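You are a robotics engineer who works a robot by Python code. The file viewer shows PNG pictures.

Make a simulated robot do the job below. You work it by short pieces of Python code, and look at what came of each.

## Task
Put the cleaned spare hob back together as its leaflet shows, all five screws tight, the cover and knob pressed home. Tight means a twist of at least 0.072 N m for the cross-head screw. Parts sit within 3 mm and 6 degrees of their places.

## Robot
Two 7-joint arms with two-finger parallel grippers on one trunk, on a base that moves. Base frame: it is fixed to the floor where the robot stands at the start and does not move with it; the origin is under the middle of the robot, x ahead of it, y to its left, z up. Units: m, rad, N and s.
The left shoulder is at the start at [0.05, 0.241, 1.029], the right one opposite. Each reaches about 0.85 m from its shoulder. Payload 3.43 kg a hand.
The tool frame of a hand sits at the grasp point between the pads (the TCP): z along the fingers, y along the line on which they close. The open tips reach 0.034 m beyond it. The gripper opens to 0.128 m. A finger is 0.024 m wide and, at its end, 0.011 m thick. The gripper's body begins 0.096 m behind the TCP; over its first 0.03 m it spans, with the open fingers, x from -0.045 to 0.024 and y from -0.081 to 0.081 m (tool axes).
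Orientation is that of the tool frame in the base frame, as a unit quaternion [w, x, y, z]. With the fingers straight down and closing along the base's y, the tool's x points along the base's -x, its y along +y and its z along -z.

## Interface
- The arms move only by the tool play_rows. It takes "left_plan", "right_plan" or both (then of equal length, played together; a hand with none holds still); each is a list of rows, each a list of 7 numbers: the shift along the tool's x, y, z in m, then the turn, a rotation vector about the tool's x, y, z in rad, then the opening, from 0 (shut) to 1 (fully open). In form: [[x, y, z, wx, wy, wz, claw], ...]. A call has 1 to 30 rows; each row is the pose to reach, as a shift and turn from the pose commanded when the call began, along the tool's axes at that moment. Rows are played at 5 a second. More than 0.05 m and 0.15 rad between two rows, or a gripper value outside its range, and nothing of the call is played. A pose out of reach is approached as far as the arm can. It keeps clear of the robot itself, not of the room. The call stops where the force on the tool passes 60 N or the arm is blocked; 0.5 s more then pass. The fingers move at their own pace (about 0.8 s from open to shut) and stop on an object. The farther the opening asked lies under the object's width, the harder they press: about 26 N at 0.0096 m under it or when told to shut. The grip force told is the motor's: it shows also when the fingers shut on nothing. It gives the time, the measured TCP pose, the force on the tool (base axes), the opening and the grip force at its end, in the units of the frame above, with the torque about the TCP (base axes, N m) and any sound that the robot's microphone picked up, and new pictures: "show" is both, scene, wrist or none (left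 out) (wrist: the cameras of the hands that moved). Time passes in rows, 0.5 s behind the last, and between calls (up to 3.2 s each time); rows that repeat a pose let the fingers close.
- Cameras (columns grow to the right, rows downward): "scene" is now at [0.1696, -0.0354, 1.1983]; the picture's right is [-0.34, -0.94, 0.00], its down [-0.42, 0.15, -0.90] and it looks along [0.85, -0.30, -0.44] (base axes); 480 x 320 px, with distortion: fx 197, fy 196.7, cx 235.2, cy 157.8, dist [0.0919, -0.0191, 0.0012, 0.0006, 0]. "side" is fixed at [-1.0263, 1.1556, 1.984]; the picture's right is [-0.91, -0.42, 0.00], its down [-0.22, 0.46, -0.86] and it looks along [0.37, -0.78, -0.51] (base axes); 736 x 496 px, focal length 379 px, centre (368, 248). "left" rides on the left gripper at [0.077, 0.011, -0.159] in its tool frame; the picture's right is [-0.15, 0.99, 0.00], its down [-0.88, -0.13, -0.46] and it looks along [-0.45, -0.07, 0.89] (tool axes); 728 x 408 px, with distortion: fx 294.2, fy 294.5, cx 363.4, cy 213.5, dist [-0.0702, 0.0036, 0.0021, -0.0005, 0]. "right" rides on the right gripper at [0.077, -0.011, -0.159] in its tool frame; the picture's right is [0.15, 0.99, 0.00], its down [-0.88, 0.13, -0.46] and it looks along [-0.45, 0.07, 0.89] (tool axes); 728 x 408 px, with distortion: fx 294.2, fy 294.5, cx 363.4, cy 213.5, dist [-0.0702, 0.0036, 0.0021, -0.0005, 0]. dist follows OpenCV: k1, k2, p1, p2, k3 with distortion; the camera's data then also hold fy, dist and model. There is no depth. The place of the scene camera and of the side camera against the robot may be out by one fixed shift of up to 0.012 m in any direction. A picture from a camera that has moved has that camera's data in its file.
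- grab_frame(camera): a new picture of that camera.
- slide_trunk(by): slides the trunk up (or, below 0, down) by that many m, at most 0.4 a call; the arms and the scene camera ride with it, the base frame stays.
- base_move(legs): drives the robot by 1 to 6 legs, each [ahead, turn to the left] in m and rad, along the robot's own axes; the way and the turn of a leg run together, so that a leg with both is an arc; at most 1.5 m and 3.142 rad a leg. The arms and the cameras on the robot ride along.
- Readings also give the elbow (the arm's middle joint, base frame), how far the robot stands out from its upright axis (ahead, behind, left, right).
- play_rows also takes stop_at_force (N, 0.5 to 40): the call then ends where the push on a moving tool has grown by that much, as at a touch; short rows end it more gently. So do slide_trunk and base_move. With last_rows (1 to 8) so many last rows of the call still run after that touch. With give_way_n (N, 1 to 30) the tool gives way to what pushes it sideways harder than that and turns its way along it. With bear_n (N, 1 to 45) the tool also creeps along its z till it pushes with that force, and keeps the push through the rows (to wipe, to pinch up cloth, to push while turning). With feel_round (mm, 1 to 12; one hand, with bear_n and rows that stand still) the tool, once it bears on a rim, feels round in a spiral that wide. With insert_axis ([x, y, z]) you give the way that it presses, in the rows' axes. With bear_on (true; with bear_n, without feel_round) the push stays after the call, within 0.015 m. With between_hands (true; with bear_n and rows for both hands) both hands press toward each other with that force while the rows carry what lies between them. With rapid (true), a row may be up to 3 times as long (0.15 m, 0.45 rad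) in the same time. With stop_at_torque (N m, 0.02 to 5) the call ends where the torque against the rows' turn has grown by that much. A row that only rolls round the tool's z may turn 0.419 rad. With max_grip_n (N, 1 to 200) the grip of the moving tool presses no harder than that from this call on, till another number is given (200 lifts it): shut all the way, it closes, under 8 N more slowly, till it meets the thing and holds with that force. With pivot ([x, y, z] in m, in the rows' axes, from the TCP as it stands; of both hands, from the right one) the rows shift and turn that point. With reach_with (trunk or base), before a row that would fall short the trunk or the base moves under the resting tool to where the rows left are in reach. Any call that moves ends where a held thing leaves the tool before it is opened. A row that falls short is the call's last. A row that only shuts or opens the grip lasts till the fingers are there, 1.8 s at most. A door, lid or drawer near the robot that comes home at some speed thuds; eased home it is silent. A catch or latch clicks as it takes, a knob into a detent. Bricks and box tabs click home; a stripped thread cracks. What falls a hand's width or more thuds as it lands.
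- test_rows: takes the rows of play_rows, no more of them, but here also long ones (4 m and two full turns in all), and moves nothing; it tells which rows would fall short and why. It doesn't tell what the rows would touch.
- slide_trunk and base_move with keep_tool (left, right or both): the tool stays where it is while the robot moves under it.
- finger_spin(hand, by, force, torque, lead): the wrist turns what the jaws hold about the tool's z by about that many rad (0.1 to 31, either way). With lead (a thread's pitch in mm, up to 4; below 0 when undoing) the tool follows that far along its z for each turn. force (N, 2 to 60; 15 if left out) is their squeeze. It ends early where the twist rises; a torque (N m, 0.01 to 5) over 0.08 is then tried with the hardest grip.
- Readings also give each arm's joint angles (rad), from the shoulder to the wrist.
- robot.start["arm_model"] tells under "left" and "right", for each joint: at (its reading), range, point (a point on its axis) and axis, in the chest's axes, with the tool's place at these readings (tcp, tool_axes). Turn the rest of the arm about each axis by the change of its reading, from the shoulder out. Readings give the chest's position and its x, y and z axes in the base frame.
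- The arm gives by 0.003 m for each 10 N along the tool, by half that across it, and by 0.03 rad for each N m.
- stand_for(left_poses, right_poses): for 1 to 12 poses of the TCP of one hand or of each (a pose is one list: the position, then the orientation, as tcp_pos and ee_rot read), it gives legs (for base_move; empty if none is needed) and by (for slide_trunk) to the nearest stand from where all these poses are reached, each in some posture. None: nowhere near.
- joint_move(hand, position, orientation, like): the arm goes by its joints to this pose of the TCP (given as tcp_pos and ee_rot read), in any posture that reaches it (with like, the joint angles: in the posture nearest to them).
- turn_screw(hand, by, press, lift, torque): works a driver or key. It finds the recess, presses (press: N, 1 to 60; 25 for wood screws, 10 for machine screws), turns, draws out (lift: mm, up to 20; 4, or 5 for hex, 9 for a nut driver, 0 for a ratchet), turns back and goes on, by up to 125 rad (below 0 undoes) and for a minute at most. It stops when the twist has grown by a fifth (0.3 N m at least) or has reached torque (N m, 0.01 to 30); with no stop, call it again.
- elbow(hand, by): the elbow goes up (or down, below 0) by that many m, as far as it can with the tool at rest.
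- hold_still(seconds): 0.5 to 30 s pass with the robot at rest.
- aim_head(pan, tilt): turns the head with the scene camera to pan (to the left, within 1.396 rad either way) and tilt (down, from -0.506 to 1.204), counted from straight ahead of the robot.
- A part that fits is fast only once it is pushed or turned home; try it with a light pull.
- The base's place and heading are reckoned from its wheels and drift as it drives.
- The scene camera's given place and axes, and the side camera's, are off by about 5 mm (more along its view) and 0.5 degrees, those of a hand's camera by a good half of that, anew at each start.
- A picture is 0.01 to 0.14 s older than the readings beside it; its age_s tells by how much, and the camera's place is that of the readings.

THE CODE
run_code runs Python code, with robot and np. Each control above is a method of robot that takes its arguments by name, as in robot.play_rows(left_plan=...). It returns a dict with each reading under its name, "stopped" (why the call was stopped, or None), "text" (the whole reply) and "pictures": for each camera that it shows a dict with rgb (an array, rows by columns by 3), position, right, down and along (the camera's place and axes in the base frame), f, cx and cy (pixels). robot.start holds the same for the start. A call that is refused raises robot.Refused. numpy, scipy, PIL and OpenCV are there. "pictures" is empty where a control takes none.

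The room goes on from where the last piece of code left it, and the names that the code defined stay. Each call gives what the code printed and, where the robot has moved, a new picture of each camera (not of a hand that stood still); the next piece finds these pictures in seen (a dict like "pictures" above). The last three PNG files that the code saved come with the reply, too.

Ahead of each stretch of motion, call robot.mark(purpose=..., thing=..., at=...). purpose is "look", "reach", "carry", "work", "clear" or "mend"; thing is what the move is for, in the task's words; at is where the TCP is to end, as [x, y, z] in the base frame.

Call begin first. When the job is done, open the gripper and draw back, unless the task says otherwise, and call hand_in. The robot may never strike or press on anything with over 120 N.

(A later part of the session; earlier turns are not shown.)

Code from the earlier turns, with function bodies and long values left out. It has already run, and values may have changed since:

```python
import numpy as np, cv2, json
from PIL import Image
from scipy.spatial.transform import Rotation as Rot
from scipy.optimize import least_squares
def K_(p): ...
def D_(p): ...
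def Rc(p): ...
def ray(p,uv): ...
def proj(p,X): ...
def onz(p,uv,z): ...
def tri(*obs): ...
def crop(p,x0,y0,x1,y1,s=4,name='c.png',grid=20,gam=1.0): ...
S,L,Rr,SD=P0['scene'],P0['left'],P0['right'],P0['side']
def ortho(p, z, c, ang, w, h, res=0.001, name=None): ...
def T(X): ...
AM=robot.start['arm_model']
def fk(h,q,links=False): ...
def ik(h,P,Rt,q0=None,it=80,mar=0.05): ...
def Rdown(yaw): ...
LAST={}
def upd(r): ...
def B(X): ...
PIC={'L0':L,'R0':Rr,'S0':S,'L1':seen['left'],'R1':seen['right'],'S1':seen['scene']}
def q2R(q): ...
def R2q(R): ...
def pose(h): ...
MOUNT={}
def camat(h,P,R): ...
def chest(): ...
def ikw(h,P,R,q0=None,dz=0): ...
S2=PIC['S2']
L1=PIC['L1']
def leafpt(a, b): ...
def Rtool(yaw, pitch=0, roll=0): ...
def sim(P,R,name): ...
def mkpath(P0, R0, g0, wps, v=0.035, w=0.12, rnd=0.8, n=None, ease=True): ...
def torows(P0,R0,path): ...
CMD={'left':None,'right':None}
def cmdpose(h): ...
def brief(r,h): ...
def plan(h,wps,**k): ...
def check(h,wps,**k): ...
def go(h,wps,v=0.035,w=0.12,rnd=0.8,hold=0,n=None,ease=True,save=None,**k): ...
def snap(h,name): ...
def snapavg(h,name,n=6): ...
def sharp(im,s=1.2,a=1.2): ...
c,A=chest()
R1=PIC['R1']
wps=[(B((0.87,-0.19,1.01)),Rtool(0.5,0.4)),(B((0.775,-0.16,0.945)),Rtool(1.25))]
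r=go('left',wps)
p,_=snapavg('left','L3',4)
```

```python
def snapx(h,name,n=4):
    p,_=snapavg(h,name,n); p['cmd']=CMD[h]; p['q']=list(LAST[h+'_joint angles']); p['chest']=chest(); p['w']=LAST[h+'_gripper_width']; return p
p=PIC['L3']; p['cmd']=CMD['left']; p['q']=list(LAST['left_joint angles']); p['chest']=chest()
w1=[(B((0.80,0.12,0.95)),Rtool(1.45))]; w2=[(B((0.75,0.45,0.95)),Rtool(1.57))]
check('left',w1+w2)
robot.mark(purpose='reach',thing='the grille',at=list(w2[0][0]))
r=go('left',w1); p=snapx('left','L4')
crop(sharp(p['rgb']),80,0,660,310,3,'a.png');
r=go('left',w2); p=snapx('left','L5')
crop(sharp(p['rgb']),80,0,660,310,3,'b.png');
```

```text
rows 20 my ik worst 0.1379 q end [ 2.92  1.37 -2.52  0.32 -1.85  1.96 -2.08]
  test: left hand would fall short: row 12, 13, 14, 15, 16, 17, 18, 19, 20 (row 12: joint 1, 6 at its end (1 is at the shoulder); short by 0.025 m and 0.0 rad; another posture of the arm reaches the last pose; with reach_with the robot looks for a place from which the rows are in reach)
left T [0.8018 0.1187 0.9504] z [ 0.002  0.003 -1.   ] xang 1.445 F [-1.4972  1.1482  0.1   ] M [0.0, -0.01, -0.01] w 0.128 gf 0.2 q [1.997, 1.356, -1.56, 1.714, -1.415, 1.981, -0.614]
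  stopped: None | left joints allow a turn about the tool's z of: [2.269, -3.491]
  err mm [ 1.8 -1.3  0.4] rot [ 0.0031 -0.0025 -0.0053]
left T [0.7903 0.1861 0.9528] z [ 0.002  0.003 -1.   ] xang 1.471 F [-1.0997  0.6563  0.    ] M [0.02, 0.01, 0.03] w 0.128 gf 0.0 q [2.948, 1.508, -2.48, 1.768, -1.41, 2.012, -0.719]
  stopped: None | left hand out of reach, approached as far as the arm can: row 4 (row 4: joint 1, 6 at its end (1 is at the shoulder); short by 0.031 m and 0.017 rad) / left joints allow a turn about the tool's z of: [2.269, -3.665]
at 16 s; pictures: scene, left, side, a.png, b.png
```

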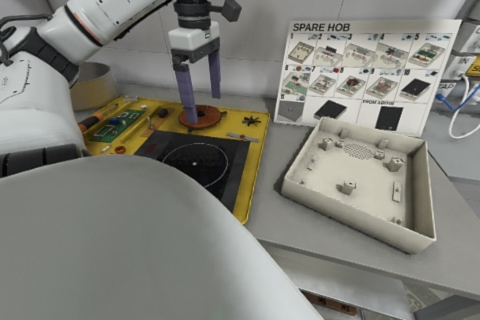

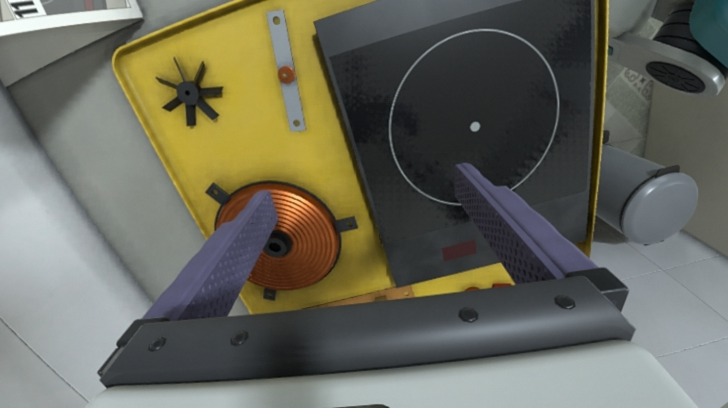

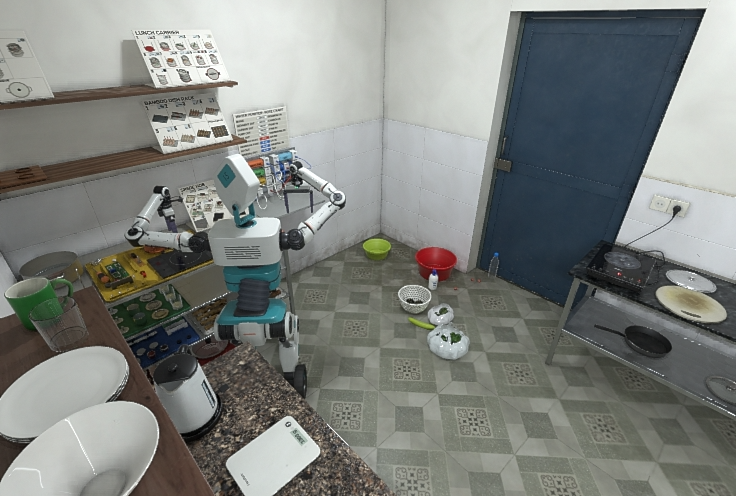

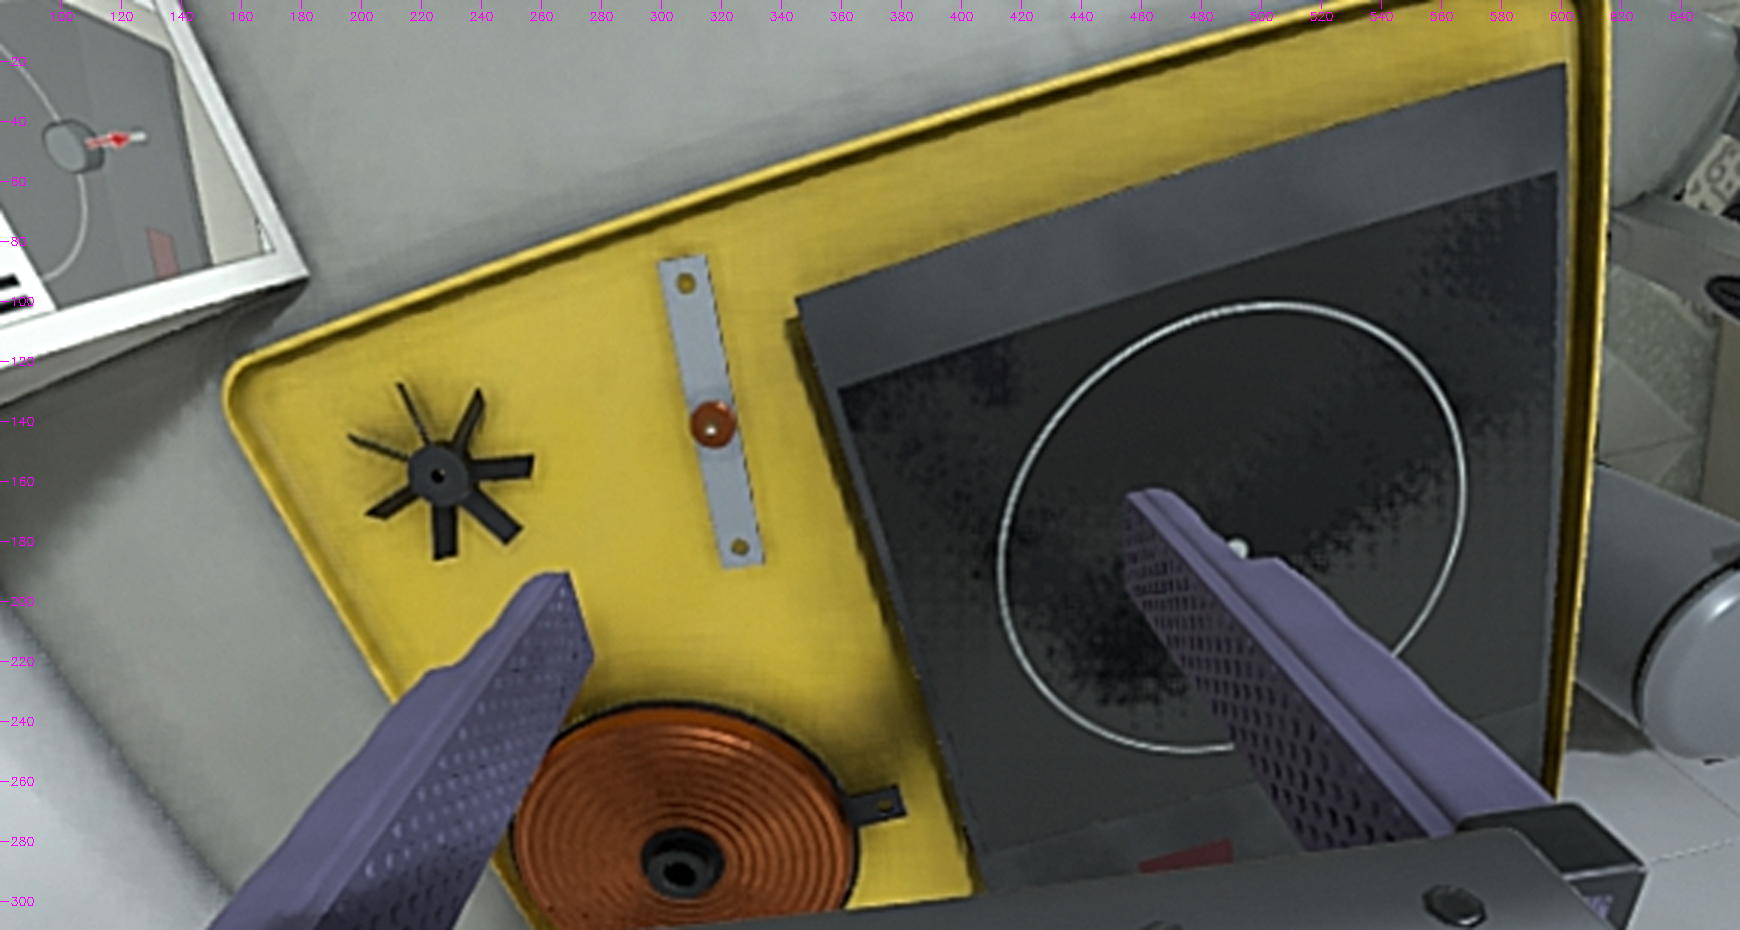

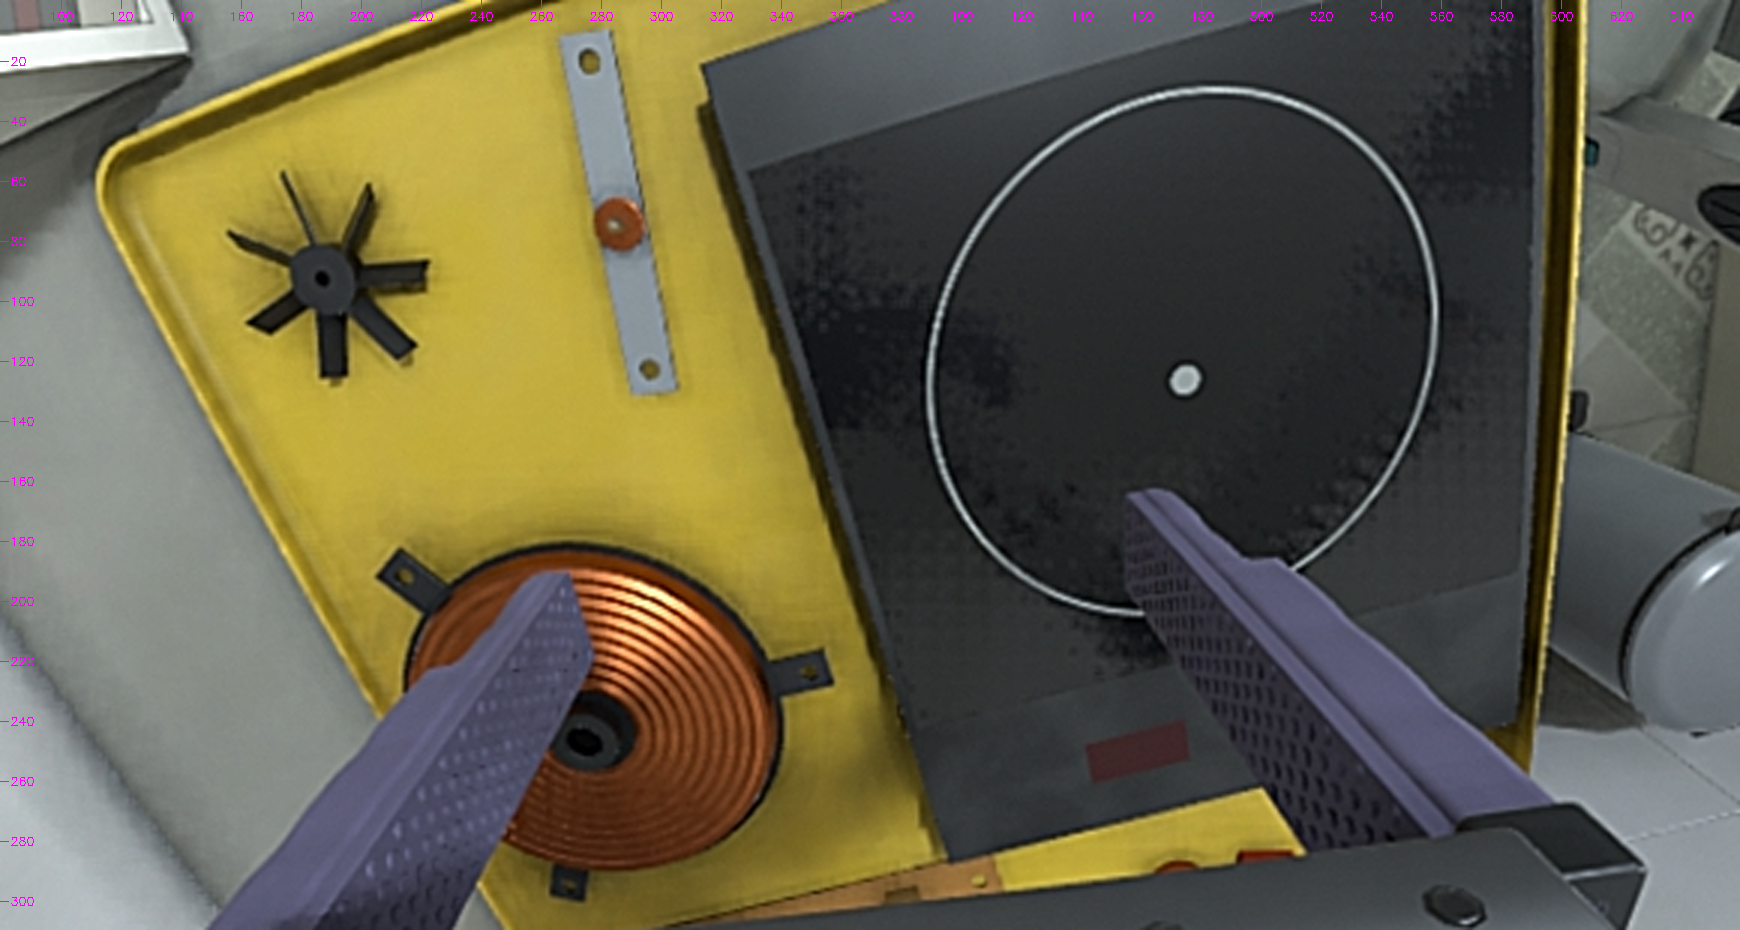

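```python
AX0={h:np.round(fk(h,np.zeros(7),True)[3]) for h in('left','right')}
RT0={h:np.round(fk(h,np.zeros(7),True)[1]) for h in('left','right')}
print(AX0['right'],RT0['right'])
def rv(a,t): return Rot.from_rotvec(np.array(a,float)*t).as_matrix()
def wrap(a): return (a+np.pi)%(2*np.pi)-np.pi
def aik(h,P,R,psi,c=None,A=None):
    # analytic; psi 0 = elbow down, + = elbow outward (left for the left arm). returns list of (q, margin, elbow)
    if c is None: c,A=chest()
    sg=1 if h=='left' else -1; ax=AX0[h]
    Pc=A.T@(P-c);Rc_=A.T@R; Sh=np.array([0.05,sg*0.2412,0]); W=Pc-0.236*Rc_[:,2]; d=W-Sh; D=np.linalg.norm(d)
    e=np.array([0.02,0,-0.31]);f=np.array([-0.02,0,-0.30]); le,lf=np.linalg.norm(e),np.linalg.norm(f)
    cs=(D*D-le*le-lf*lf)/(2*le*lf)
    if abs(cs)>1: return []
    q4=np.arccos(cs)+np.arctan2(.02,.31)+np.arctan2(.02,.30)
    R4=rv([0,-1,0],q4); w0=e+R4@f; n0=w0/D; b0=e-(e@n0)*n0; b0/=np.linalg.norm(b0)
    n=d/D; dn=np.array([0,0,-1.])+n[2]*n; dn/=np.linalg.norm(dn); lt=np.cross([0,0,1.],n); lt/=np.linalg.norm(lt)
    b=np.cos(psi)*dn+np.sin(psi)*sg*lt
    R03=np.array([n,b,np.cross(n,b)]).T@np.array([n0,b0,np.cross(n0,b0)])
    a=Rot.from_matrix(R03).as_euler('YXZ'); Rw=(R03@R4).T@Rc_@RT0[h].T; w=Rot.from_matrix(Rw).as_euler('ZYZ')
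    out=[]; rg=np.array(AM[h]['range'])
    for a_ in (a,np.array([a[0]+np.pi,np.pi-a[1],a[2]+np.pi])):
        for w_ in (w,np.array([w[0]+np.pi,-w[1],w[2]+np.pi])):
            q=wrap(np.array([a_[0]*ax[0][1],a_[1]*ax[1][0],a_[2]*ax[2][2],-q4*ax[3][1],w_[0]*ax[4][2],w_[1]*ax[5][1],w_[2]*ax[6][2]]))
            out.append((q,min((q-rg[:,0]).min(),(rg[:,1]-q).min()),c+A@(Sh+R03@e)))
    return out
def feas(h,pt,R,dz=0,c=None,A=None,mar=0.03,show=True):
    if c is None: c,A=chest()
    c=c+[0,0,dz]; s='';best=None
    for psi in np.radians(np.arange(-180,181,10)):
        sol=[x for x in aik(h,B(pt),R,psi,c,A) if x[1]>mar and x[0][5]>0]
        s+=('.' if not sol else 'B' if len(sol)>1 else 'a' if sol[0][0][1]<np.pi/2 else 'b') +('|' if abs(psi)<1e-6 else '')
    return s
o=aik('left',*pose('left'),1.6); print([x[0].round(2) for x in o],LAST['left_joint angles'])
tg=dict(grille=(0.64,0.49),screw5=(0.58,0.57),screw1=(0.58,0.43),drv=(0.79,0.56),board=(0.80,0.48),sensor=(0.92,0.48),knob=(0.67,0.40),disp=(0.85,0.38),coil=(0.92,0.26),fan=(0.93,0.09),mid=(0.72,0.2),hobC=(0.72,-0.17),hobBR=(0.79,-0.28),hobBack=(0.85,-0.21),hobF=(0.63,-0.14))
for dz in (0.1,0.15,0.2):
    print('dz',dz)
    for n,t in tg.items():
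        print('%8s'%n,feas('left',(*t,0.855),Rtool(2.6),dz),' ',feas('left',(*t,0.94),Rtool(2.6),dz))
```

```text
[[ 0. -1.  0.]
 [-1.  0.  0.]
 [-0.  0. -1.]
 [-0. -1. -0.]
 [ 0.  0. -1.]
 [-0. -1. -0.]
 [ 0.  0. -1.]] [[-1.  0.  0.]
 [ 0.  1.  0.]
 [-0.  0. -1.]]
[array([-2.9 ,  1.29, -3.11,  1.77,  1.9 , -1.79,  2.37]), array([-2.9 ,  1.29, -3.11,  1.77, -1.25,  1.79, -0.78]), array([ 0.24,  1.85,  0.03,  1.77,  1.9 , -1.79,  2.37]), array([ 0.24,  1.85,  0.03,  1.77, -1.25,  1.79, -0.78])] [2.948, 1.508, -2.48, 1.768, -1.41, 2.012, -0.719]
dz 0.1
  grille bbBBBBBaaaaaa......|.....a..bbbbbbbbbb   ..aaBBBaaaaa.......|......bbb.........
  screw5 bbbBBBBaaaaaa......|.....a.......bbbbb   bbbBBBBBaaaa.......|.................b
  screw1 bbBBBBBaaaaaa......|.....a...........b   ..aaaaaaaaaa.......|..................
     drv bBBBBBaaaaaaaaaa...|..BBBBBbbbbbbbbbbb   bBBBBBBaaaaaaa.....|....BBbbbbbbbbbbbb
   board BBBBBBaaaaaaaa.....|....BBBbbbbbbbbbbB   BBBBBBBaaaaaa......|.....BbbbbbbbbbbbB
  sensor b.aaaaaaaaaaaaaaa..|.aaaaaaaaaaabbbbbb   BBBBBaaaaaaaaaaaa..|.aaaaaaaBBbbbbbbbB
    knob bBaaaaaaaaaaa......|.....BBbbbbbbbbbbb   .aaaaaaaaaaa.......|......bbbbbbb.....
    disp BBBBaaaaaaaaaa.....|....BBBBbbbbbbbBBB   BBaaaaaaaaaaa......|.....BBbbbbbbbbbBB
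    coil bBaaaaaaaaaaaaa....|...aaaaaaabbbbbbbb   Baaaaaaaaaaaa......|.....aaaBbbbbbbbbB
     fan ...aaaaaaaaaaaa....|...aaaaaaaaabbbb..   ..aaaaaaaaaaa......|.....aaaaaBBbbb...
     mid aaaaaaaaaaaaa......|.....BBBbbbbbbbBaa   aaaaaaaaaaaa.......|......Bbbbbbbbb..a
    hobC ...................|....aaaaaaaaaa....   ...................|......aaaaaaaa....
   hobBR ....a.........aaa..|.aaaaaaaaaaaaa....   ....a.........aaa..|.aaaaaaaaaaaaa....
 hobBack ....aaaaaaaaaaaaa..|.aaaaaaaaaaaaa....   ....aaaaaaaaaaaaa..|.aaaaaaaaaaaaa....
    hobF ...................|.....aaaaaaaaa....   ...................|......aaaaaaaa....
dz 0.15
  grille bbBBBBaaaaaaaa.....|....aaa.bbbbbbbbbb   bbBBBBBaaaaa.......|......b.bbbbbbbbbb
  screw5 bbbBBBBaaaaaaa.....|....aa......bbbbbb   bbbBBBBBaaaaa......|...............bbb
  screw1 bbBBBBaaaaaaa......|.....aa......bbbbb   ..aaaaaaaaaa.......|..................
     drv BBBBBaaaaaaaaaaaa..|.aBBBBBBbbbbbbbbbB   bBBBBBaaaaaaaaa....|...BBBbbbbbbbbbbbb
   board BBBBBaaaaaaaaaaa...|..BBBBBBbbbbbbbbBB   BBBBBBaaaaaaa......|.....BBbbbbbbbbbbB
  sensor ....aaaaaaaaaaaaa..|.aaaaaaaaaaaaa....   bBBaaaaaaaaaaaaaa..|.aaaaaaaaaBbbbbbbb
    knob bBBBBaaaaaaaa......|.....aBbbbbbbbbbbb   .aaaaaaaaaaa.......|......bbbbbbbbbb..
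    disp BBBBaaaaaaaaaaa....|...aBBBBBbbbbbBBBB   BBBaaaaaaaaaa......|.....BBBbbbbbbbBBB
    coil bbBaaaaaaaaaaaaaa..|.aaaaaaaaaabbbbbbb   baaaaaaaaaaaaa.....|....aaaaaBbbbbbbbb
     fan ...aaaaaaaaaaaaaa..|.aaaaaaaaaaaa..b..   ...aaaaaaaaaaa.....|....aaaaaaaBbbbb..
     mid .aaaaaaaaaaaa......|.....aaBBbbbbbbbb.   aaaaaaaaaaaa.......|......BBbbbbbbb.aa
    hobC ...................|...aaaaaaaaaaa....   ...................|.....aaaaaaaaa....
   hobBR ....aa.......aaaa..|.aaaaaaaaaaaaa....   ....a.........aaa..|.aaaaaaaaaaaaa....
 hobBack ....aaaaaaaaaaaaa..|.aaaaaaaaaaaaa....   ....aaaaaaaaaaaaa..|.aaaaaaaaaaaaa....
    hobF ...................|....aaaaaaaaaa....   ...................|......aaaaaaaa....
dz 0.2
  grille bbBBBaaaaaaaaaa....|...aaaa.bbbbbbbbbb   bbBBBBaaaaaaa......|.....a..bbbbbbbbbb
  screw5 bbbBBBaaaaaaaaaa...|..aaaaa....bbbbbbb   bbbBBBBaaaaaa......|.....a.......bbbbb
  screw1 bbBBBBaaaaaaaa.....|....aaa....bbbbbbb   bbBBBBBaaaaaa......|.....a.........bbb
     drv BBBaaaaaaaaaaaaaa..|.aBBBBBBBbbbbbbbbB   bBBBBBaaaaaaaaaaa..|.aBBBBBbbbbbbbbbbb
   board BBBBaaaaaaaaaaaaa..|.aaBBBBBBbbbbbbbBB   BBBBBaaaaaaaaaa....|...BBBBbbbbbbbbbbB
  sensor ...................|..................   ...aaaaaaaaaaaaaa..|.aaaaaaaaaaa......
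    knob BBBBBaaaaaaaaa.....|....aaaBbbbbbbbbbB   bBBBaaaaaaaaa......|.....BBbbbbbbbbbbb
    disp BBBaaaaaaaaaaaaaa..|.aaaBBaaBBbbbbBbbB   BBBBBaaaaaaaaa.....|....BBBBbbbbbbbBBB
    coil ...aaaaaaaaaaaaaa..|.aaaaaaaaaaa..bb..   bbaaaaaaaaaaaaa....|...aaaaaaaBbbbbbbb
     fan ....aaaaaaaaaaaaa..|.aaaaaaaaaaaa.....   ...aaaaaaaaaaaaa...|..aaaaaaaaaa.bbb..
     mid b.aaaaaaaaaaaa.....|....aaaaabbbbbbbbb   aaaaaaaaaaaaa......|.....BBBbbbbbbbbaa
    hobC ................a..|.aaaaaaaaaaaaa....   ...................|....aaaaaaaaaa....
   hobBR ....aaaaaaaaaaaaa..|.aaaaaaaaaaaaa....   ....a.........aaa..|.aaaaaaaaaaaaa....
 hobBack ....aaaaaaaaaaaaa..|.aaaaaaaaaaaaa....   ....aaaaaaaaaaaaa..|.aaaaaaaaaaaaa....
    hobF ...................|...aaaaaaaaaa.....   ...................|.....aaaaaaaaa....
at 16 s; pictures: none, as the robot has not moved
```

```python
robot.mark(purpose='reach',thing='the grille',at=list(B((0.75,0.45,0.95))))
r=upd(robot.slide_trunk(by=0.19,keep_tool='left')); CMD['left']=None
brief(r,'left'); print(T(r['left_elbow']),r['chest position'],r['trunk travel left (down, up)'],r['t'])
check('left',w2)
def swivel(h):
    c,A=chest(); p,R,pts,ax=fk(h,LAST[h+'_joint angles'],True); sg=1 if h=='left' else -1
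    Sh=pts[1];n=pts[5]-Sh;n/=np.linalg.norm(n); dn=np.array([0,0,-1.])+n[2]*n; dn/=np.linalg.norm(dn); lt=np.cross([0,0,1.],n); lt/=np.linalg.norm(lt); e=pts[3]-Sh
    return np.degrees(np.arctan2(sg*e@lt,e@dn))
print(swivel('left'))
for psi in (30,40,50,60):
    print(psi,[(x[0].round(2),round(x[1],2),T(x[2]).round(2)) for x in aik('left',*w2[0],np.radians(psi)) if x[1]>0 and x[0][5]>0])
```

```text
left T [0.7896 0.1856 0.9508] z [ 0.004  0.005 -1.   ] xang 1.471 F [-0.7028 -0.69   -0.6   ] M [-0.02, 0.01, 0.01] w 0.128 gf 0.1 q [2.581, 1.747, -2.562, 1.902, -1.712, 1.63, -0.747]
[0.595  0.4137 1.1719] [0.2022, -0.0575, 1.2177] [-0.39, 0.011] 19.3
rows 10 my ik worst 0.0001 q end [ 2.31  2.25 -1.83  1.63 -2.01  1.92 -1.51]
  test: every row is in reach
82.72680173985184
30 []
40 []
50 []
60 [(array([-0.86,  0.9 ,  1.31,  1.63, -1.99,  1.9 , -1.51]), np.float64(0.11), array([0.46, 0.45, 1.1 ])), (array([ 2.28,  2.25, -1.83,  1.63, -1.99,  1.9 , -1.51]), np.float64(0.11), array([0.46, 0.45, 1.1 ]))]
at 19 s; pictures: scene, right, side
```

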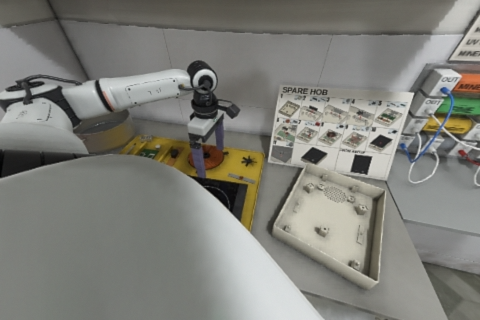

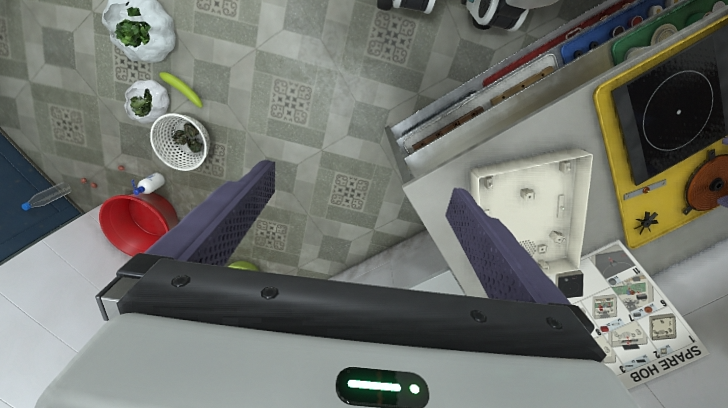

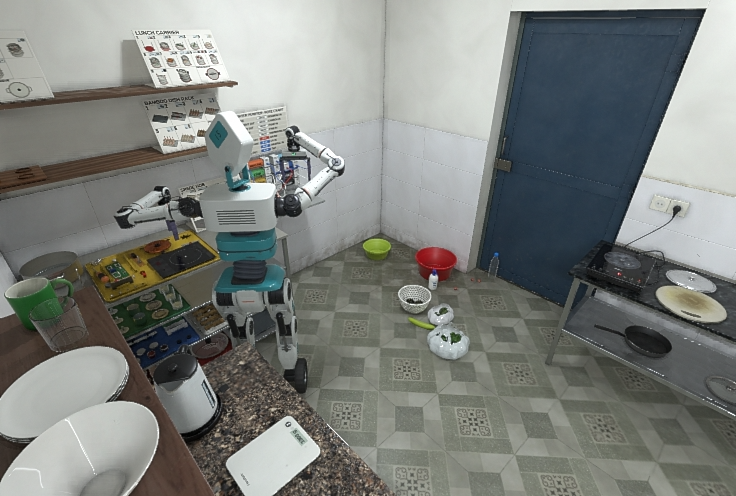

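```python
r=go('left',w2); p=snapx('left','L6'); print(swivel('left'),r['chest position'])
crop(sharp(p['rgb']),100,0,640,310,3,'a.png');
```

```text
left T [0.7497 0.4511 0.9496] z [-0.005 -0.007 -1.   ] xang 1.576 F [-0.1294 -0.7958 -0.6   ] M [-0.03, -0.01, -0.02] w 0.128 gf 0.1 q [1.936, 2.203, -1.766, 1.63, -1.772, 1.688, -1.436]
  stopped: None | left joints allow a turn about the tool's z of: [1.571, -4.538]
  err mm [-0.3  1.1 -0.4] rot [-0.0066  0.0046  0.0062]
77.13312935665401 [0.2027, -0.0572, 1.22]
at 22 s; pictures: scene, left, side, a.png
```

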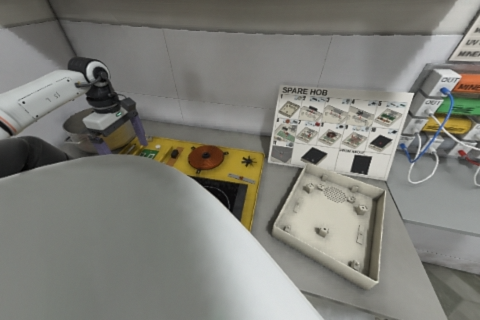

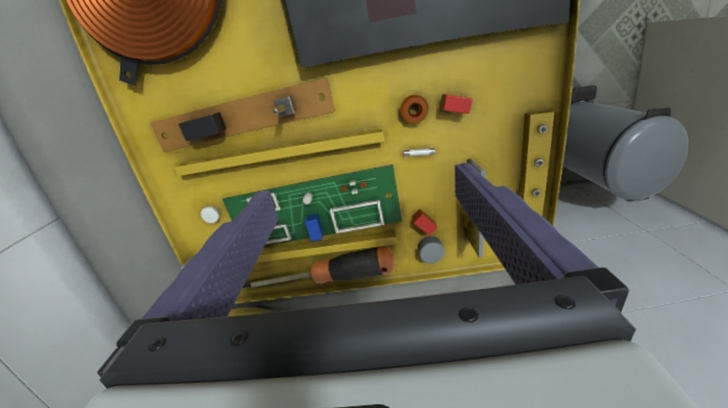

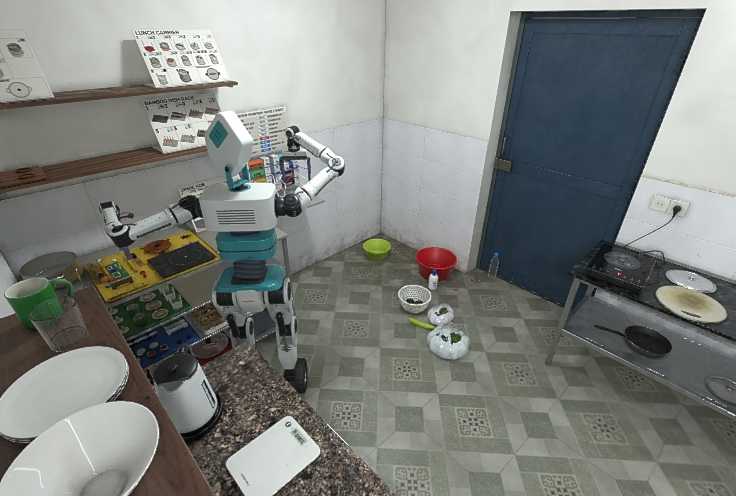

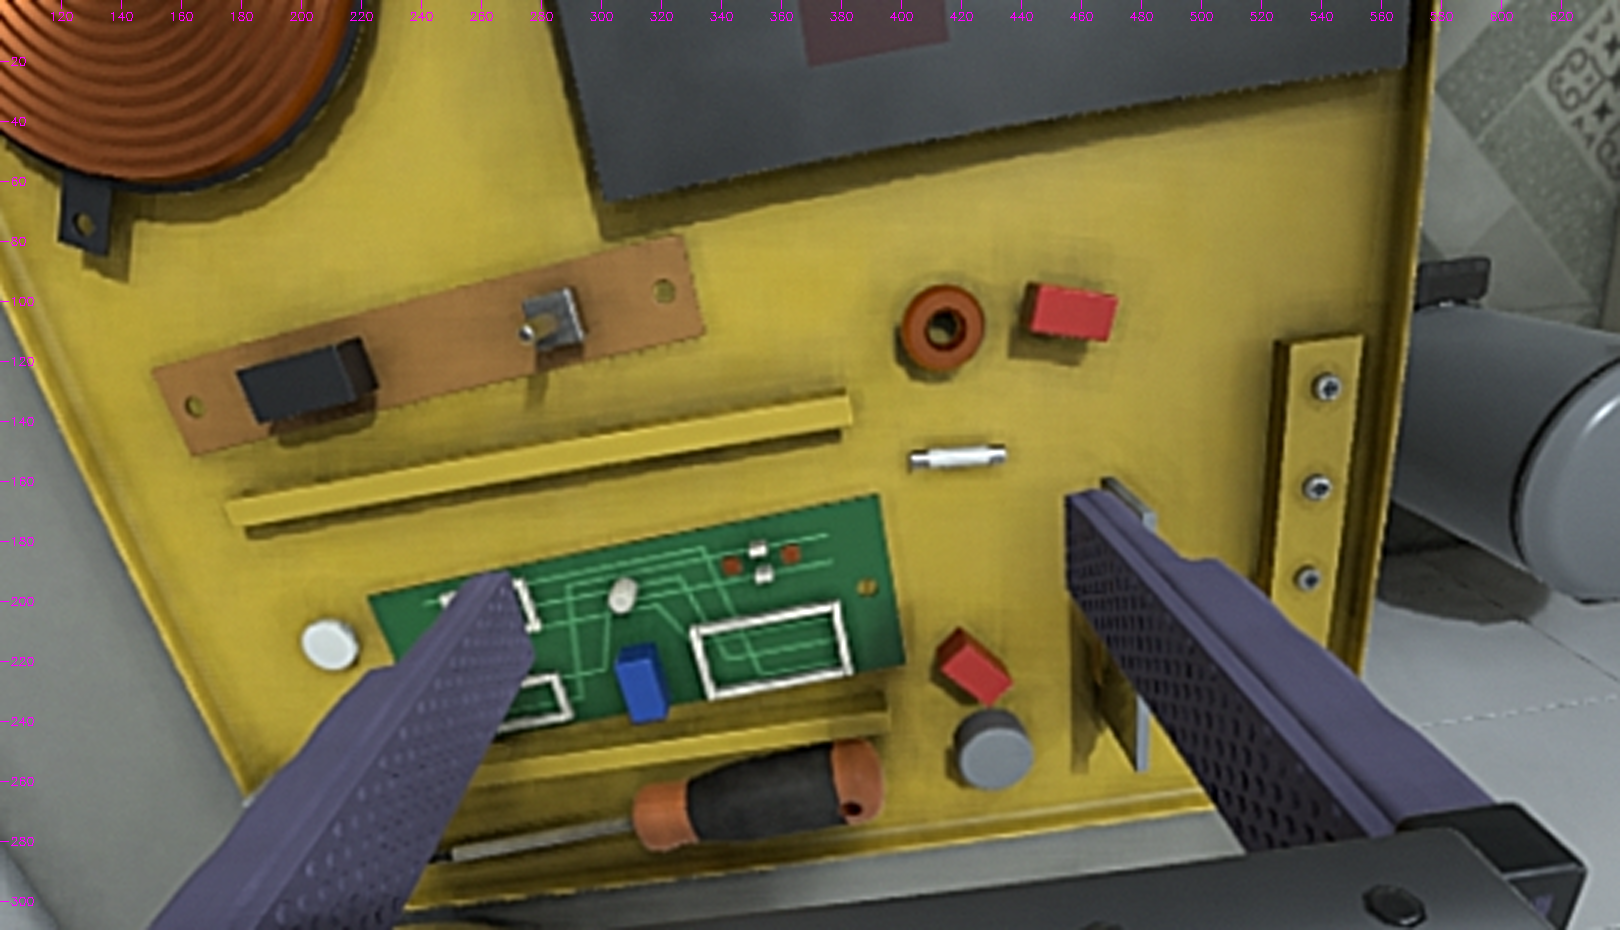

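```python
def mount_nom(h):
    s=1 if h=='left' else -1
    al=np.array([-0.4507,-0.0677*s,0.8901]); rt=np.array([-0.1473*s,0.9891,0.0007]); rt-=al*(rt@al)/(al@al); al/=np.linalg.norm(al); rt/=np.linalg.norm(rt)
    return np.array([0.077,0.011*s,-0.159]),np.array([rt,np.cross(al,rt),al]).T
for h in('left','right'): MOUNT[h]=mount_nom(h)
pc=camat('left',np.zeros(3),np.eye(3))
im=PIC['L3']['rgb']
def mark(c,pts,x0,y0,s,col=(255,0,0)):
    for u,v in pts: cv2.drawMarker(c,(int(round((u-x0+.5)*s-.5)),int(round((v-y0+.5)*s-.5))),col,cv2.MARKER_CROSS,10,1)
tips=[[x,y,0.034] for x in(-.012,.012) for y in (-.075,-.064,.064,.075)]
print(proj(pc,tips))
c1=crop(im,220,170,300,250,10,'a.png',10); mark(c1,proj(pc,tips),220,170,10)
c2=crop(im,435,145,515,225,10,'a.png',10); mark(c2,proj(pc,tips),435,145,10)
Image.fromarray(np.hstack([c1,c2])).save('a.png')
L3,L4,L5,L6=[PIC[k] for k in('L3','L4','L5','L6')]
for nm,o in dict(postF=[(L1,(390.5,132.5)),(L3,(446,105))],postR=[(L1,(385.7,242)),(L3,(273.7,32.5))],barR=[(L1,(413.5,243.5)),(L3,(251,79.5))],
  fan=[(L1,(660,117.5)),(L4,(225.5,158)),(L5,(187,92))],barEnd=[(L1,(599.7,77)),(L4,(308,94)),(L5,(276,20))],barEnd2=[(L1,(663,30)),(L4,(326,181.5)),(L5,(296,122.5))],
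  dot=[(L4,(492,182)),(L5,(474.5,126))],tab=[(L5,(269.5,294)),(L6,(127,74))],dispHole=[(L5,(406,293)),(L6,(321,96.3))],covCorner=[(L5,(396,287)),(L6,(301,67))]).items():
    X,e=tri(*o); print(nm,T(X),e)
```

```text
[[267.0294 215.7783]
 [281.1824 213.8293]
 [455.3661 190.3782]
 [470.6943 188.3624]
 [257.2823 186.1295]
 [272.071  183.908 ]
 [454.9429 158.0121]
 [471.0549 155.8713]]
postF [ 0.6899 -0.1768  0.8459] [2.2, 3.1]
postR [ 0.7894 -0.2883  0.8458] [1.9, 3.7]
barR [ 0.8299 -0.2702  0.8296] [1.9, 3.2]
fan [0.9494 0.0882 0.805 ] [1.6, 1.9, 1.1]
barEnd [0.8412 0.0526 0.8004] [2.4, 1.9, 1.7]
barEnd2 [0.854  0.1461 0.8001] [2.2, 1.6, 1.0]
dot [0.6775 0.1902 0.8175] [0.8, 0.9]
tab [0.9586 0.3421 0.8196] [0.3, 0.4]
dispHole [0.7835 0.3946 0.8071] [0.5, 0.7]
covCorner [0.7935 0.3663 0.8236] [0.3, 0.5]
at 22 s; pictures: a.png
```

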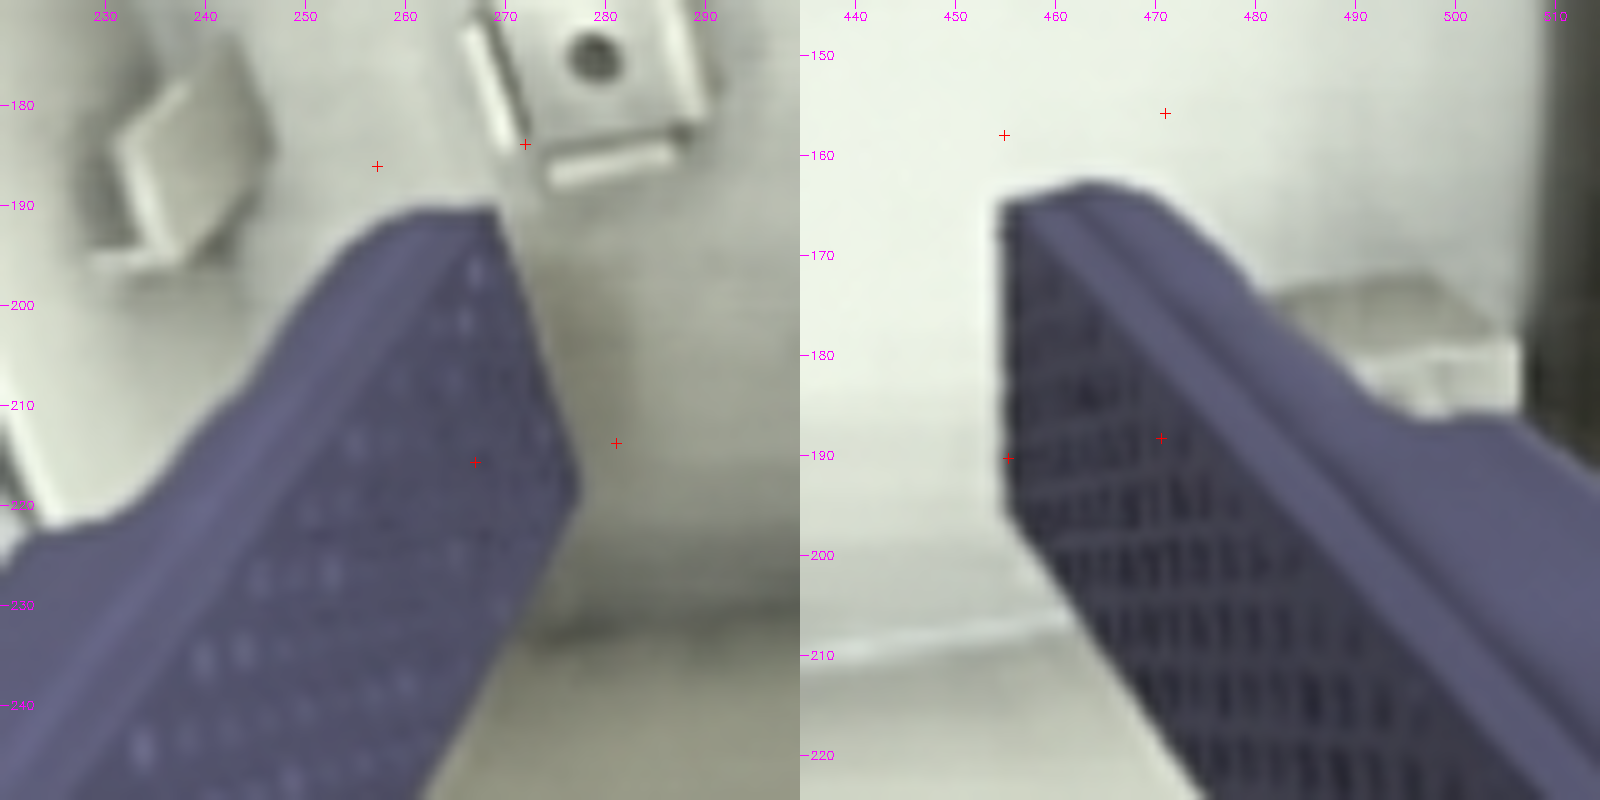

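```python
def blob(p,uv,r=4,dark=True,ch=None):
    im=p['rgb'].astype(float); g=im.mean(2) if ch is None else im@np.array(ch,float)
    if not dark: g=-g
    u,v=uv
    for _ in range(4):
        x0,y0=int(round(u)),int(round(v)); R_=int(np.ceil(r))+1
        ys,xs=np.mgrid[max(0,y0-R_):y0+R_+1,max(0,x0-R_):x0+R_+1]; w=g[ys,xs]; d=np.hypot(xs-u,ys-v)
        bg=np.median(w[(d>r-0.8)&(d<r+1)]); lo=w[d<r].min()
        a=np.clip((bg-w)/(bg-lo+1e-6)-0.25,0,0.5)*(d<r)
        u,v=(a*xs).sum()/a.sum(),(a*ys).sum()/a.sum()
    return (round(float(u),2),round(float(v),2))
L1['q']=[1.916,0.368,-1.326,1.258,-1.354,2.011,-2.162]; L1['chest']=(np.array([0.2035,-0.057,1.0293]),np.array([[0.497,-0.8677,0.0],[0.8677,0.497,0.0003],[-0.0002,-0.0002,1.0]]).T); L1['hand']='left'; L1['cmd']=None
def poses_of(p):
    h=p['hand']; t,M=MOUNT[h]; Rcam=Rc(p)@M.T; Pcam=p['position']-Rcam@t
    c,A=p['chest']; f,Rf=fk(h,p['q']); u,s,vt=np.linalg.svd(A@Rf)
    return [p['tcp'],(Pcam,Rcam),(c+A@f,u@vt)]
def meanpose(ps,w=None):
    return np.average([x[0] for x in ps],0,w),Rot.from_matrix([x[1] for x in ps]).mean(w).as_matrix()
for n in('L1','L3','L4','L5','L6'):
    p=PIC[n]; ps=poses_of(p); Pm,Rm=meanpose(ps)
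    if p.get('cmd'): ps.append(p['cmd'])
    print(n,*[str(((x[0]-Pm)*1000).round(1))+str((Rot.from_matrix(x[1]@Rm.T).as_rotvec()*1000).round(1)) for x in ps])
def vents(p,c,rad):
    g=p['rgb'].astype(float).mean(2); s=cv2.GaussianBlur(g,(0,0),1.0); mn=cv2.erode(s,np.ones((3,3))); bg=cv2.GaussianBlur(g,(0,0),4)
    ys,xs=np.where((s==mn)&(s<bg-12)); k=np.hypot(xs-c[0],ys-c[1])<rad
    return np.array([blob(p,(x,y),2.3) for x,y in zip(xs[k],ys[k])])
v1=vents(L1,(441,227),24); v3=vents(L3,(268,127),36); print(len(v1),len(v3))
X1=np.array([T(onz(L1,u,0.812)) for u in v1]);X3=np.array([T(onz(L3,u,0.812)) for u in v3]); print(X1.mean(0),X3.mean(0))
import matplotlib
```

```text
L1 [ 0.1  1.4 -0.7][-1.   0.4 -0.1] [ 0.8 -1.4  0.9][ 0.3 -0.5  0.4] [-0.8 -0.  -0.2][ 0.7  0.  -0.3]
L3 [-0.1  1.  -1.2][0.1 0.  0.3] [-0.4 -0.5  0.4][ 0.8  0.8 -0.6] [ 0.6 -0.5  0.8][-0.9 -0.8  0.3] [ 0.6  2.8 -0.4][-3.5 -1.7 -1. ]
L4 [ 0.8 -0.2 -1.5][-0.9 -0.6 -0.3] [-0.2  0.3  0.9][1.4 1.5 0.5] [-0.6 -0.1  0.6][-0.5 -0.8 -0.3] [-0.5  1.6 -1.9][-3.   2.8  5. ]
L5 [-0.  -0.5 -0.2][1.9 0.4 0.6] [-0.1  0.5 -0.1][-0.5  0.2 -0.8] [ 0.1 -0.1  0.3][-1.4 -0.6  0.1]
L6 [ 0.7 -0.4 -1. ][-0.3  0.5  0.5] [0.2 0.3 1. ][ 0.  -0.2 -0.7] [-0.9  0.1  0. ][ 0.3 -0.3  0.2] [ 0.6 -1.5 -0.6][ 4.2 -6.  -5.7]
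73 73
[ 0.848 -0.231  0.812] [ 0.8485 -0.2251  0.812 ]
Traceback (most recent call last):
  File "code21", line 30, in <module>
    import matplotlib
ModuleNotFoundError: No module named 'matplotlib'
at 22 s; pictures: none, as the robot has not moved
```

```python
OBS={}
def ob(name,view,uv,r=None,dark=True,ch=None,sig=0.35):
    if r: uv=blob(PIC[view],uv,r,dark,ch)
    OBS.setdefault(name,{})[view]=(np.array(uv,float),sig if r else max(sig,0.6)); return uv
# vents: align by similarity then nearest neighbour
from scipy.spatial import cKDTree
A1=X1[:,:2]-X1[:,:2].mean(0);A3=X3[:,:2]-X3[:,:2].mean(0); d,j=cKDTree(A3).query(A1); print(d.max(),len(set(j)))
for k,a in enumerate(np.arange(0,6.2,1.05)):
    i=np.argmax(A1@[np.cos(a),np.sin(a)]); OBS['vent%d'%k]={'L1':(v1[i],0.35),'L3':(v3[j[i]],0.35)}
Y=(1,1,-1.5)
print(ob('postF','L1',(390.5,132.5),3.5),ob('postF','L3',(446,105),4.5),ob('postR','L1',(385.7,242),3),ob('postR','L3',(273.7,32.5),5),
ob('barR','L1',(413.5,243.5),3),ob('barR','L3',(251,79.5),4.5),ob('barL','L3',(278.7,175.3),3.5),ob('postL','L3',(315.3,204.7),3.8))
print(ob('fan','L1',(660,117.5),3),ob('fan','L4',(225.5,158),3.8),ob('fan','L5',(187,92),4))
BL=(0,0,1)
print(ob('bar1','L1',(599.7,77),3.6,ch=BL),ob('bar1','L4',(308,94),4.5,ch=BL),ob('bar1','L5',(276,20),5.5,ch=BL),ob('bar2','L1',(663,30),3.6,ch=BL),ob('bar2','L4',(326,181.5),4.2,ch=BL),ob('bar2','L5',(296,122.5),5,ch=BL))
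print(ob('dot','L5',(474.5,126),7,False),ob('tabL','L5',(269.5,294),3,False,(1,1,-1)),ob('tabL','L6',(127,74),5,False,(1,1,-1)),ob('tabF','L4',(374.5,268),3.5,False,(1,1,-1)),ob('tabF','L5',(349.3,223),4,False,(1,1,-1)),ob('tabR','L5',(214.5,191.5),4,False,(1,1,-1)))
ob('dot','L4',(492,182));ob('dispH2','L5',(406,293));ob('dispH2','L6',(321,96.3));ob('covFLc','L5',(396,287));ob('covFLc','L6',(301,67))
ob('covBLc','L4',(344.7,98.3));ob('covBLc','L5',(313.3,21));ob('covBLc','L1',(604.5,47.5))
ob('leafBL','L1',(615.3,161.8));ob('leafBL','L4',(182.5,90.5));ob('leafBL','L5',(142.5,17.5))
FING={'left':[((1,-1),0.128,(269.3,190.2)),((-1,-1),0.128,(277.7,219)),((1,1),0.128,(454.3,164.7)),((-1,1),0.128,(454.8,196))]}
def pj(Pc,Rcm,X):
    Xc=(X-Pc)@Rcm; n=Xc[...,:2]/Xc[...,2:]; k=L['dist']; x,y=n[...,0],n[...,1]; r2=x*x+y*y; rad=1+k[0]*r2+k[1]*r2*r2
    return np.stack([(x*rad+2*k[2]*x*y+k[3]*(r2+2*x*x))*294.2+363.4,(y*rad+k[2]*(r2+2*y*y)+2*k[3]*x*y)*294.5+213.5],-1)
def rod(v): return cv2.Rodrigues(np.array(v,float))[0]
CAL={h:MOUNT[h] for h in MOUNT}; PTS={}; VP={}
def prior(v):
    p=PIC[v]
    if 'prior' not in p: p['prior']=meanpose(poses_of(p))
    return p['prior']
def BA(h='left',views=None,fing=True,verbose=True,extra=None):
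    obs={n:{v:o for v,o in d.items() if PIC[v]['hand']==h and (views is None or v in views)} for n,d in OBS.items()}
    obs={n:d for n,d in obs.items() if len(d)>1}; names=list(obs); vs=sorted({v for d in obs.values() for v in d})
    X0=np.array([tri(*[(PIC[v],o[0]) for v,o in obs[n].items()])[0] for n in names]); t0,M0=MOUNT[h]
    per={v:([i for i,n in enumerate(names) if v in obs[n]]) for v in vs}
    uv={v:np.array([obs[names[i]][v][0] for i in per[v]]) for v in vs}; sg={v:np.array([obs[names[i]][v][1] for i in per[v]]) for v in vs}
    def unpack(x):
        t=t0+x[:3]*1e-3;M=rod(x[3:6]*1e-3)@M0; ps={}
        for k,v in enumerate(vs):
            P,R=prior(v); d=x[7+6*k:13+6*k]*1e-3; ps[v]=(P+d[:3],rod(d[3:])@R)
        return t,M,ps,X0+x[7+6*len(vs):].reshape(-1,3)*1e-3
    def res(x):
        t,M,ps,X=unpack(x); r=[x[:3]/3,x[3:6]/5,[x[6]/1]]
        for k,v in enumerate(vs):
            d=x[7+6*k:13+6*k]; r+=[d[:3]/0.5,d[3:]/0.8]; P,R=ps[v]
            r.append(((pj(P+R@t,R@M,X[per[v]])-uv[v])/sg[v][:,None]).ravel())
        if fing:
            for (sx,sy),w,u in FING[h]: r.append((pj(t,M,np.array([sx*(0.012+x[6]*1e-3),sy*w/2,0.034]))-u)/0.7)
        return np.concatenate(r)
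    s=least_squares(res,np.zeros(7+6*len(vs)+3*len(names)),loss='soft_l1',f_scale=2)
    t,M,ps,X=unpack(s.x); cov=np.linalg.inv(s.jac.T@s.jac); sd=np.sqrt(np.diag(cov))
    print('mount',s.x[:7].round(2),'+-',sd[:7].round(2),'cost',round(2*s.cost,1),'dof',len(s.fun)-len(s.x))
    CAL[h]=(t,M); VP.update(ps)
    for i,n in enumerate(names):
        PTS[n]=X[i]
        if verbose is True or (verbose and any(n.startswith(k) for k in verbose)): print('%8s'%n,T(X[i]),sd[7+6*len(vs)+3*i:][:3].round(1),{v:round(float(np.linalg.norm(proj(V(v),X[i])[0]-o[0])),1) for v,o in obs[n].items()})
def V(v):
    p=PIC[v]; P,R=VP[v] if v in VP else prior(v); t,M=CAL[p['hand']]; C=R@M
    q=dict(p); q.update(position=P+R@t,right=C[:,0],down=C[:,1],along=C[:,2]); return q
BA(fing=False,verbose=False); BA()
```

```text
0.0015580776721248561 73
(390.81, 132.75) (446.36, 105.13) (386.0, 242.41) (273.96, 32.83) (413.88, 243.94) (251.52, 79.47) (279.1, 175.48) (315.49, 204.95)
(660.41, 117.83) (225.21, 158.5) (186.96, 92.46)
(600.14, 77.51) (308.24, 93.99) (275.94, 20.02) (663.33, 30.89) (326.22, 181.96) (296.15, 122.69)
(474.69, 126.2) (269.22, 294.21) (127.95, 74.24) (374.42, 267.63) (348.81, 223.06) (215.0, 191.67)
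mount [ 1.91  0.96  0.02 -2.92  2.04 -3.81  0.  ] +- [1.1  0.92 3.   2.27 3.15 2.67 1.  ] cost 8.5 dof 29
mount [ 2.14  0.84  4.18 -3.02  1.79 -3.52 -0.48] +- [0.7  0.55 0.69 1.93 2.79 1.96 0.26] cost 11.0 dof 37
   vent0 [ 0.8778 -0.2214  0.8063] [1.6 1.1 3.4] {'L1': 0.1, 'L3': 0.1}
   vent1 [ 0.8634 -0.1981  0.8058] [1.4 0.8 3. ] {'L1': 0.0, 'L3': 0.0}
   vent2 [ 0.8342 -0.1961  0.8059] [1.1 0.7 2.9] {'L1': 0.0, 'L3': 0.0}
   vent3 [ 0.8154 -0.2309  0.8065] [1.  0.8 3. ] {'L1': 0.0, 'L3': 0.0}
   vent4 [ 0.8303 -0.2542  0.806 ] [1.1 1.1 3.4] {'L1': 0.1, 'L3': 0.1}
   vent5 [ 0.8596 -0.2563  0.8052] [1.4 1.3 3.7] {'L1': 0.1, 'L3': 0.0}
   postF [ 0.6878 -0.1749  0.8356] [0.5 0.5 1.8] {'L1': 0.1, 'L3': 0.1}
   postR [ 0.7903 -0.2886  0.8341] [0.7 1.2 3. ] {'L1': 0.0, 'L3': 0.0}
    barR [ 0.8324 -0.2704  0.8156] [1.1 1.3 3.5] {'L1': 0.0, 'L3': 0.0}
     fan [0.9409 0.0866 0.8109] [1.3 0.6 1.8] {'L1': 0.1, 'L4': 0.2, 'L5': 0.1}
    bar1 [0.8365 0.0516 0.8051] [0.7 0.5 1.7] {'L1': 0.2, 'L4': 0.1, 'L5': 0.2}
    bar2 [0.8487 0.1426 0.8049] [1.  0.7 2.1] {'L1': 0.0, 'L4': 0.1, 'L5': 0.1}
     dot [0.6755 0.1873 0.8124] [0.9 1.8 4.2] {'L5': 0.2, 'L4': 0.7}
    tabL [0.9564 0.3404 0.8141] [0.9 0.9 1.4] {'L5': 0.0, 'L6': 0.0}
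    tabF [0.8256 0.2621 0.8143] [1.5 2.1 3.8] {'L4': 0.0, 'L5': 0.0}
  dispH2 [0.7809 0.3916 0.8028] [0.7 0.9 2. ] {'L5': 0.2, 'L6': 0.1}
  covFLc [0.7912 0.3635 0.8192] [0.7 0.8 1.7] {'L5': 0.0, 'L6': 0.0}
  covBLc [0.8023 0.0639 0.8221] [0.7 0.5 1.8] {'L4': 0.3, 'L5': 0.1, 'L1': 0.5}
  leafBL [0.956  0.0126 0.8031] [1.4 0.8 1.9] {'L1': 0.2, 'L4': 0.5, 'L5': 0.4}
at 22 s; pictures: none, as the robot has not moved
```

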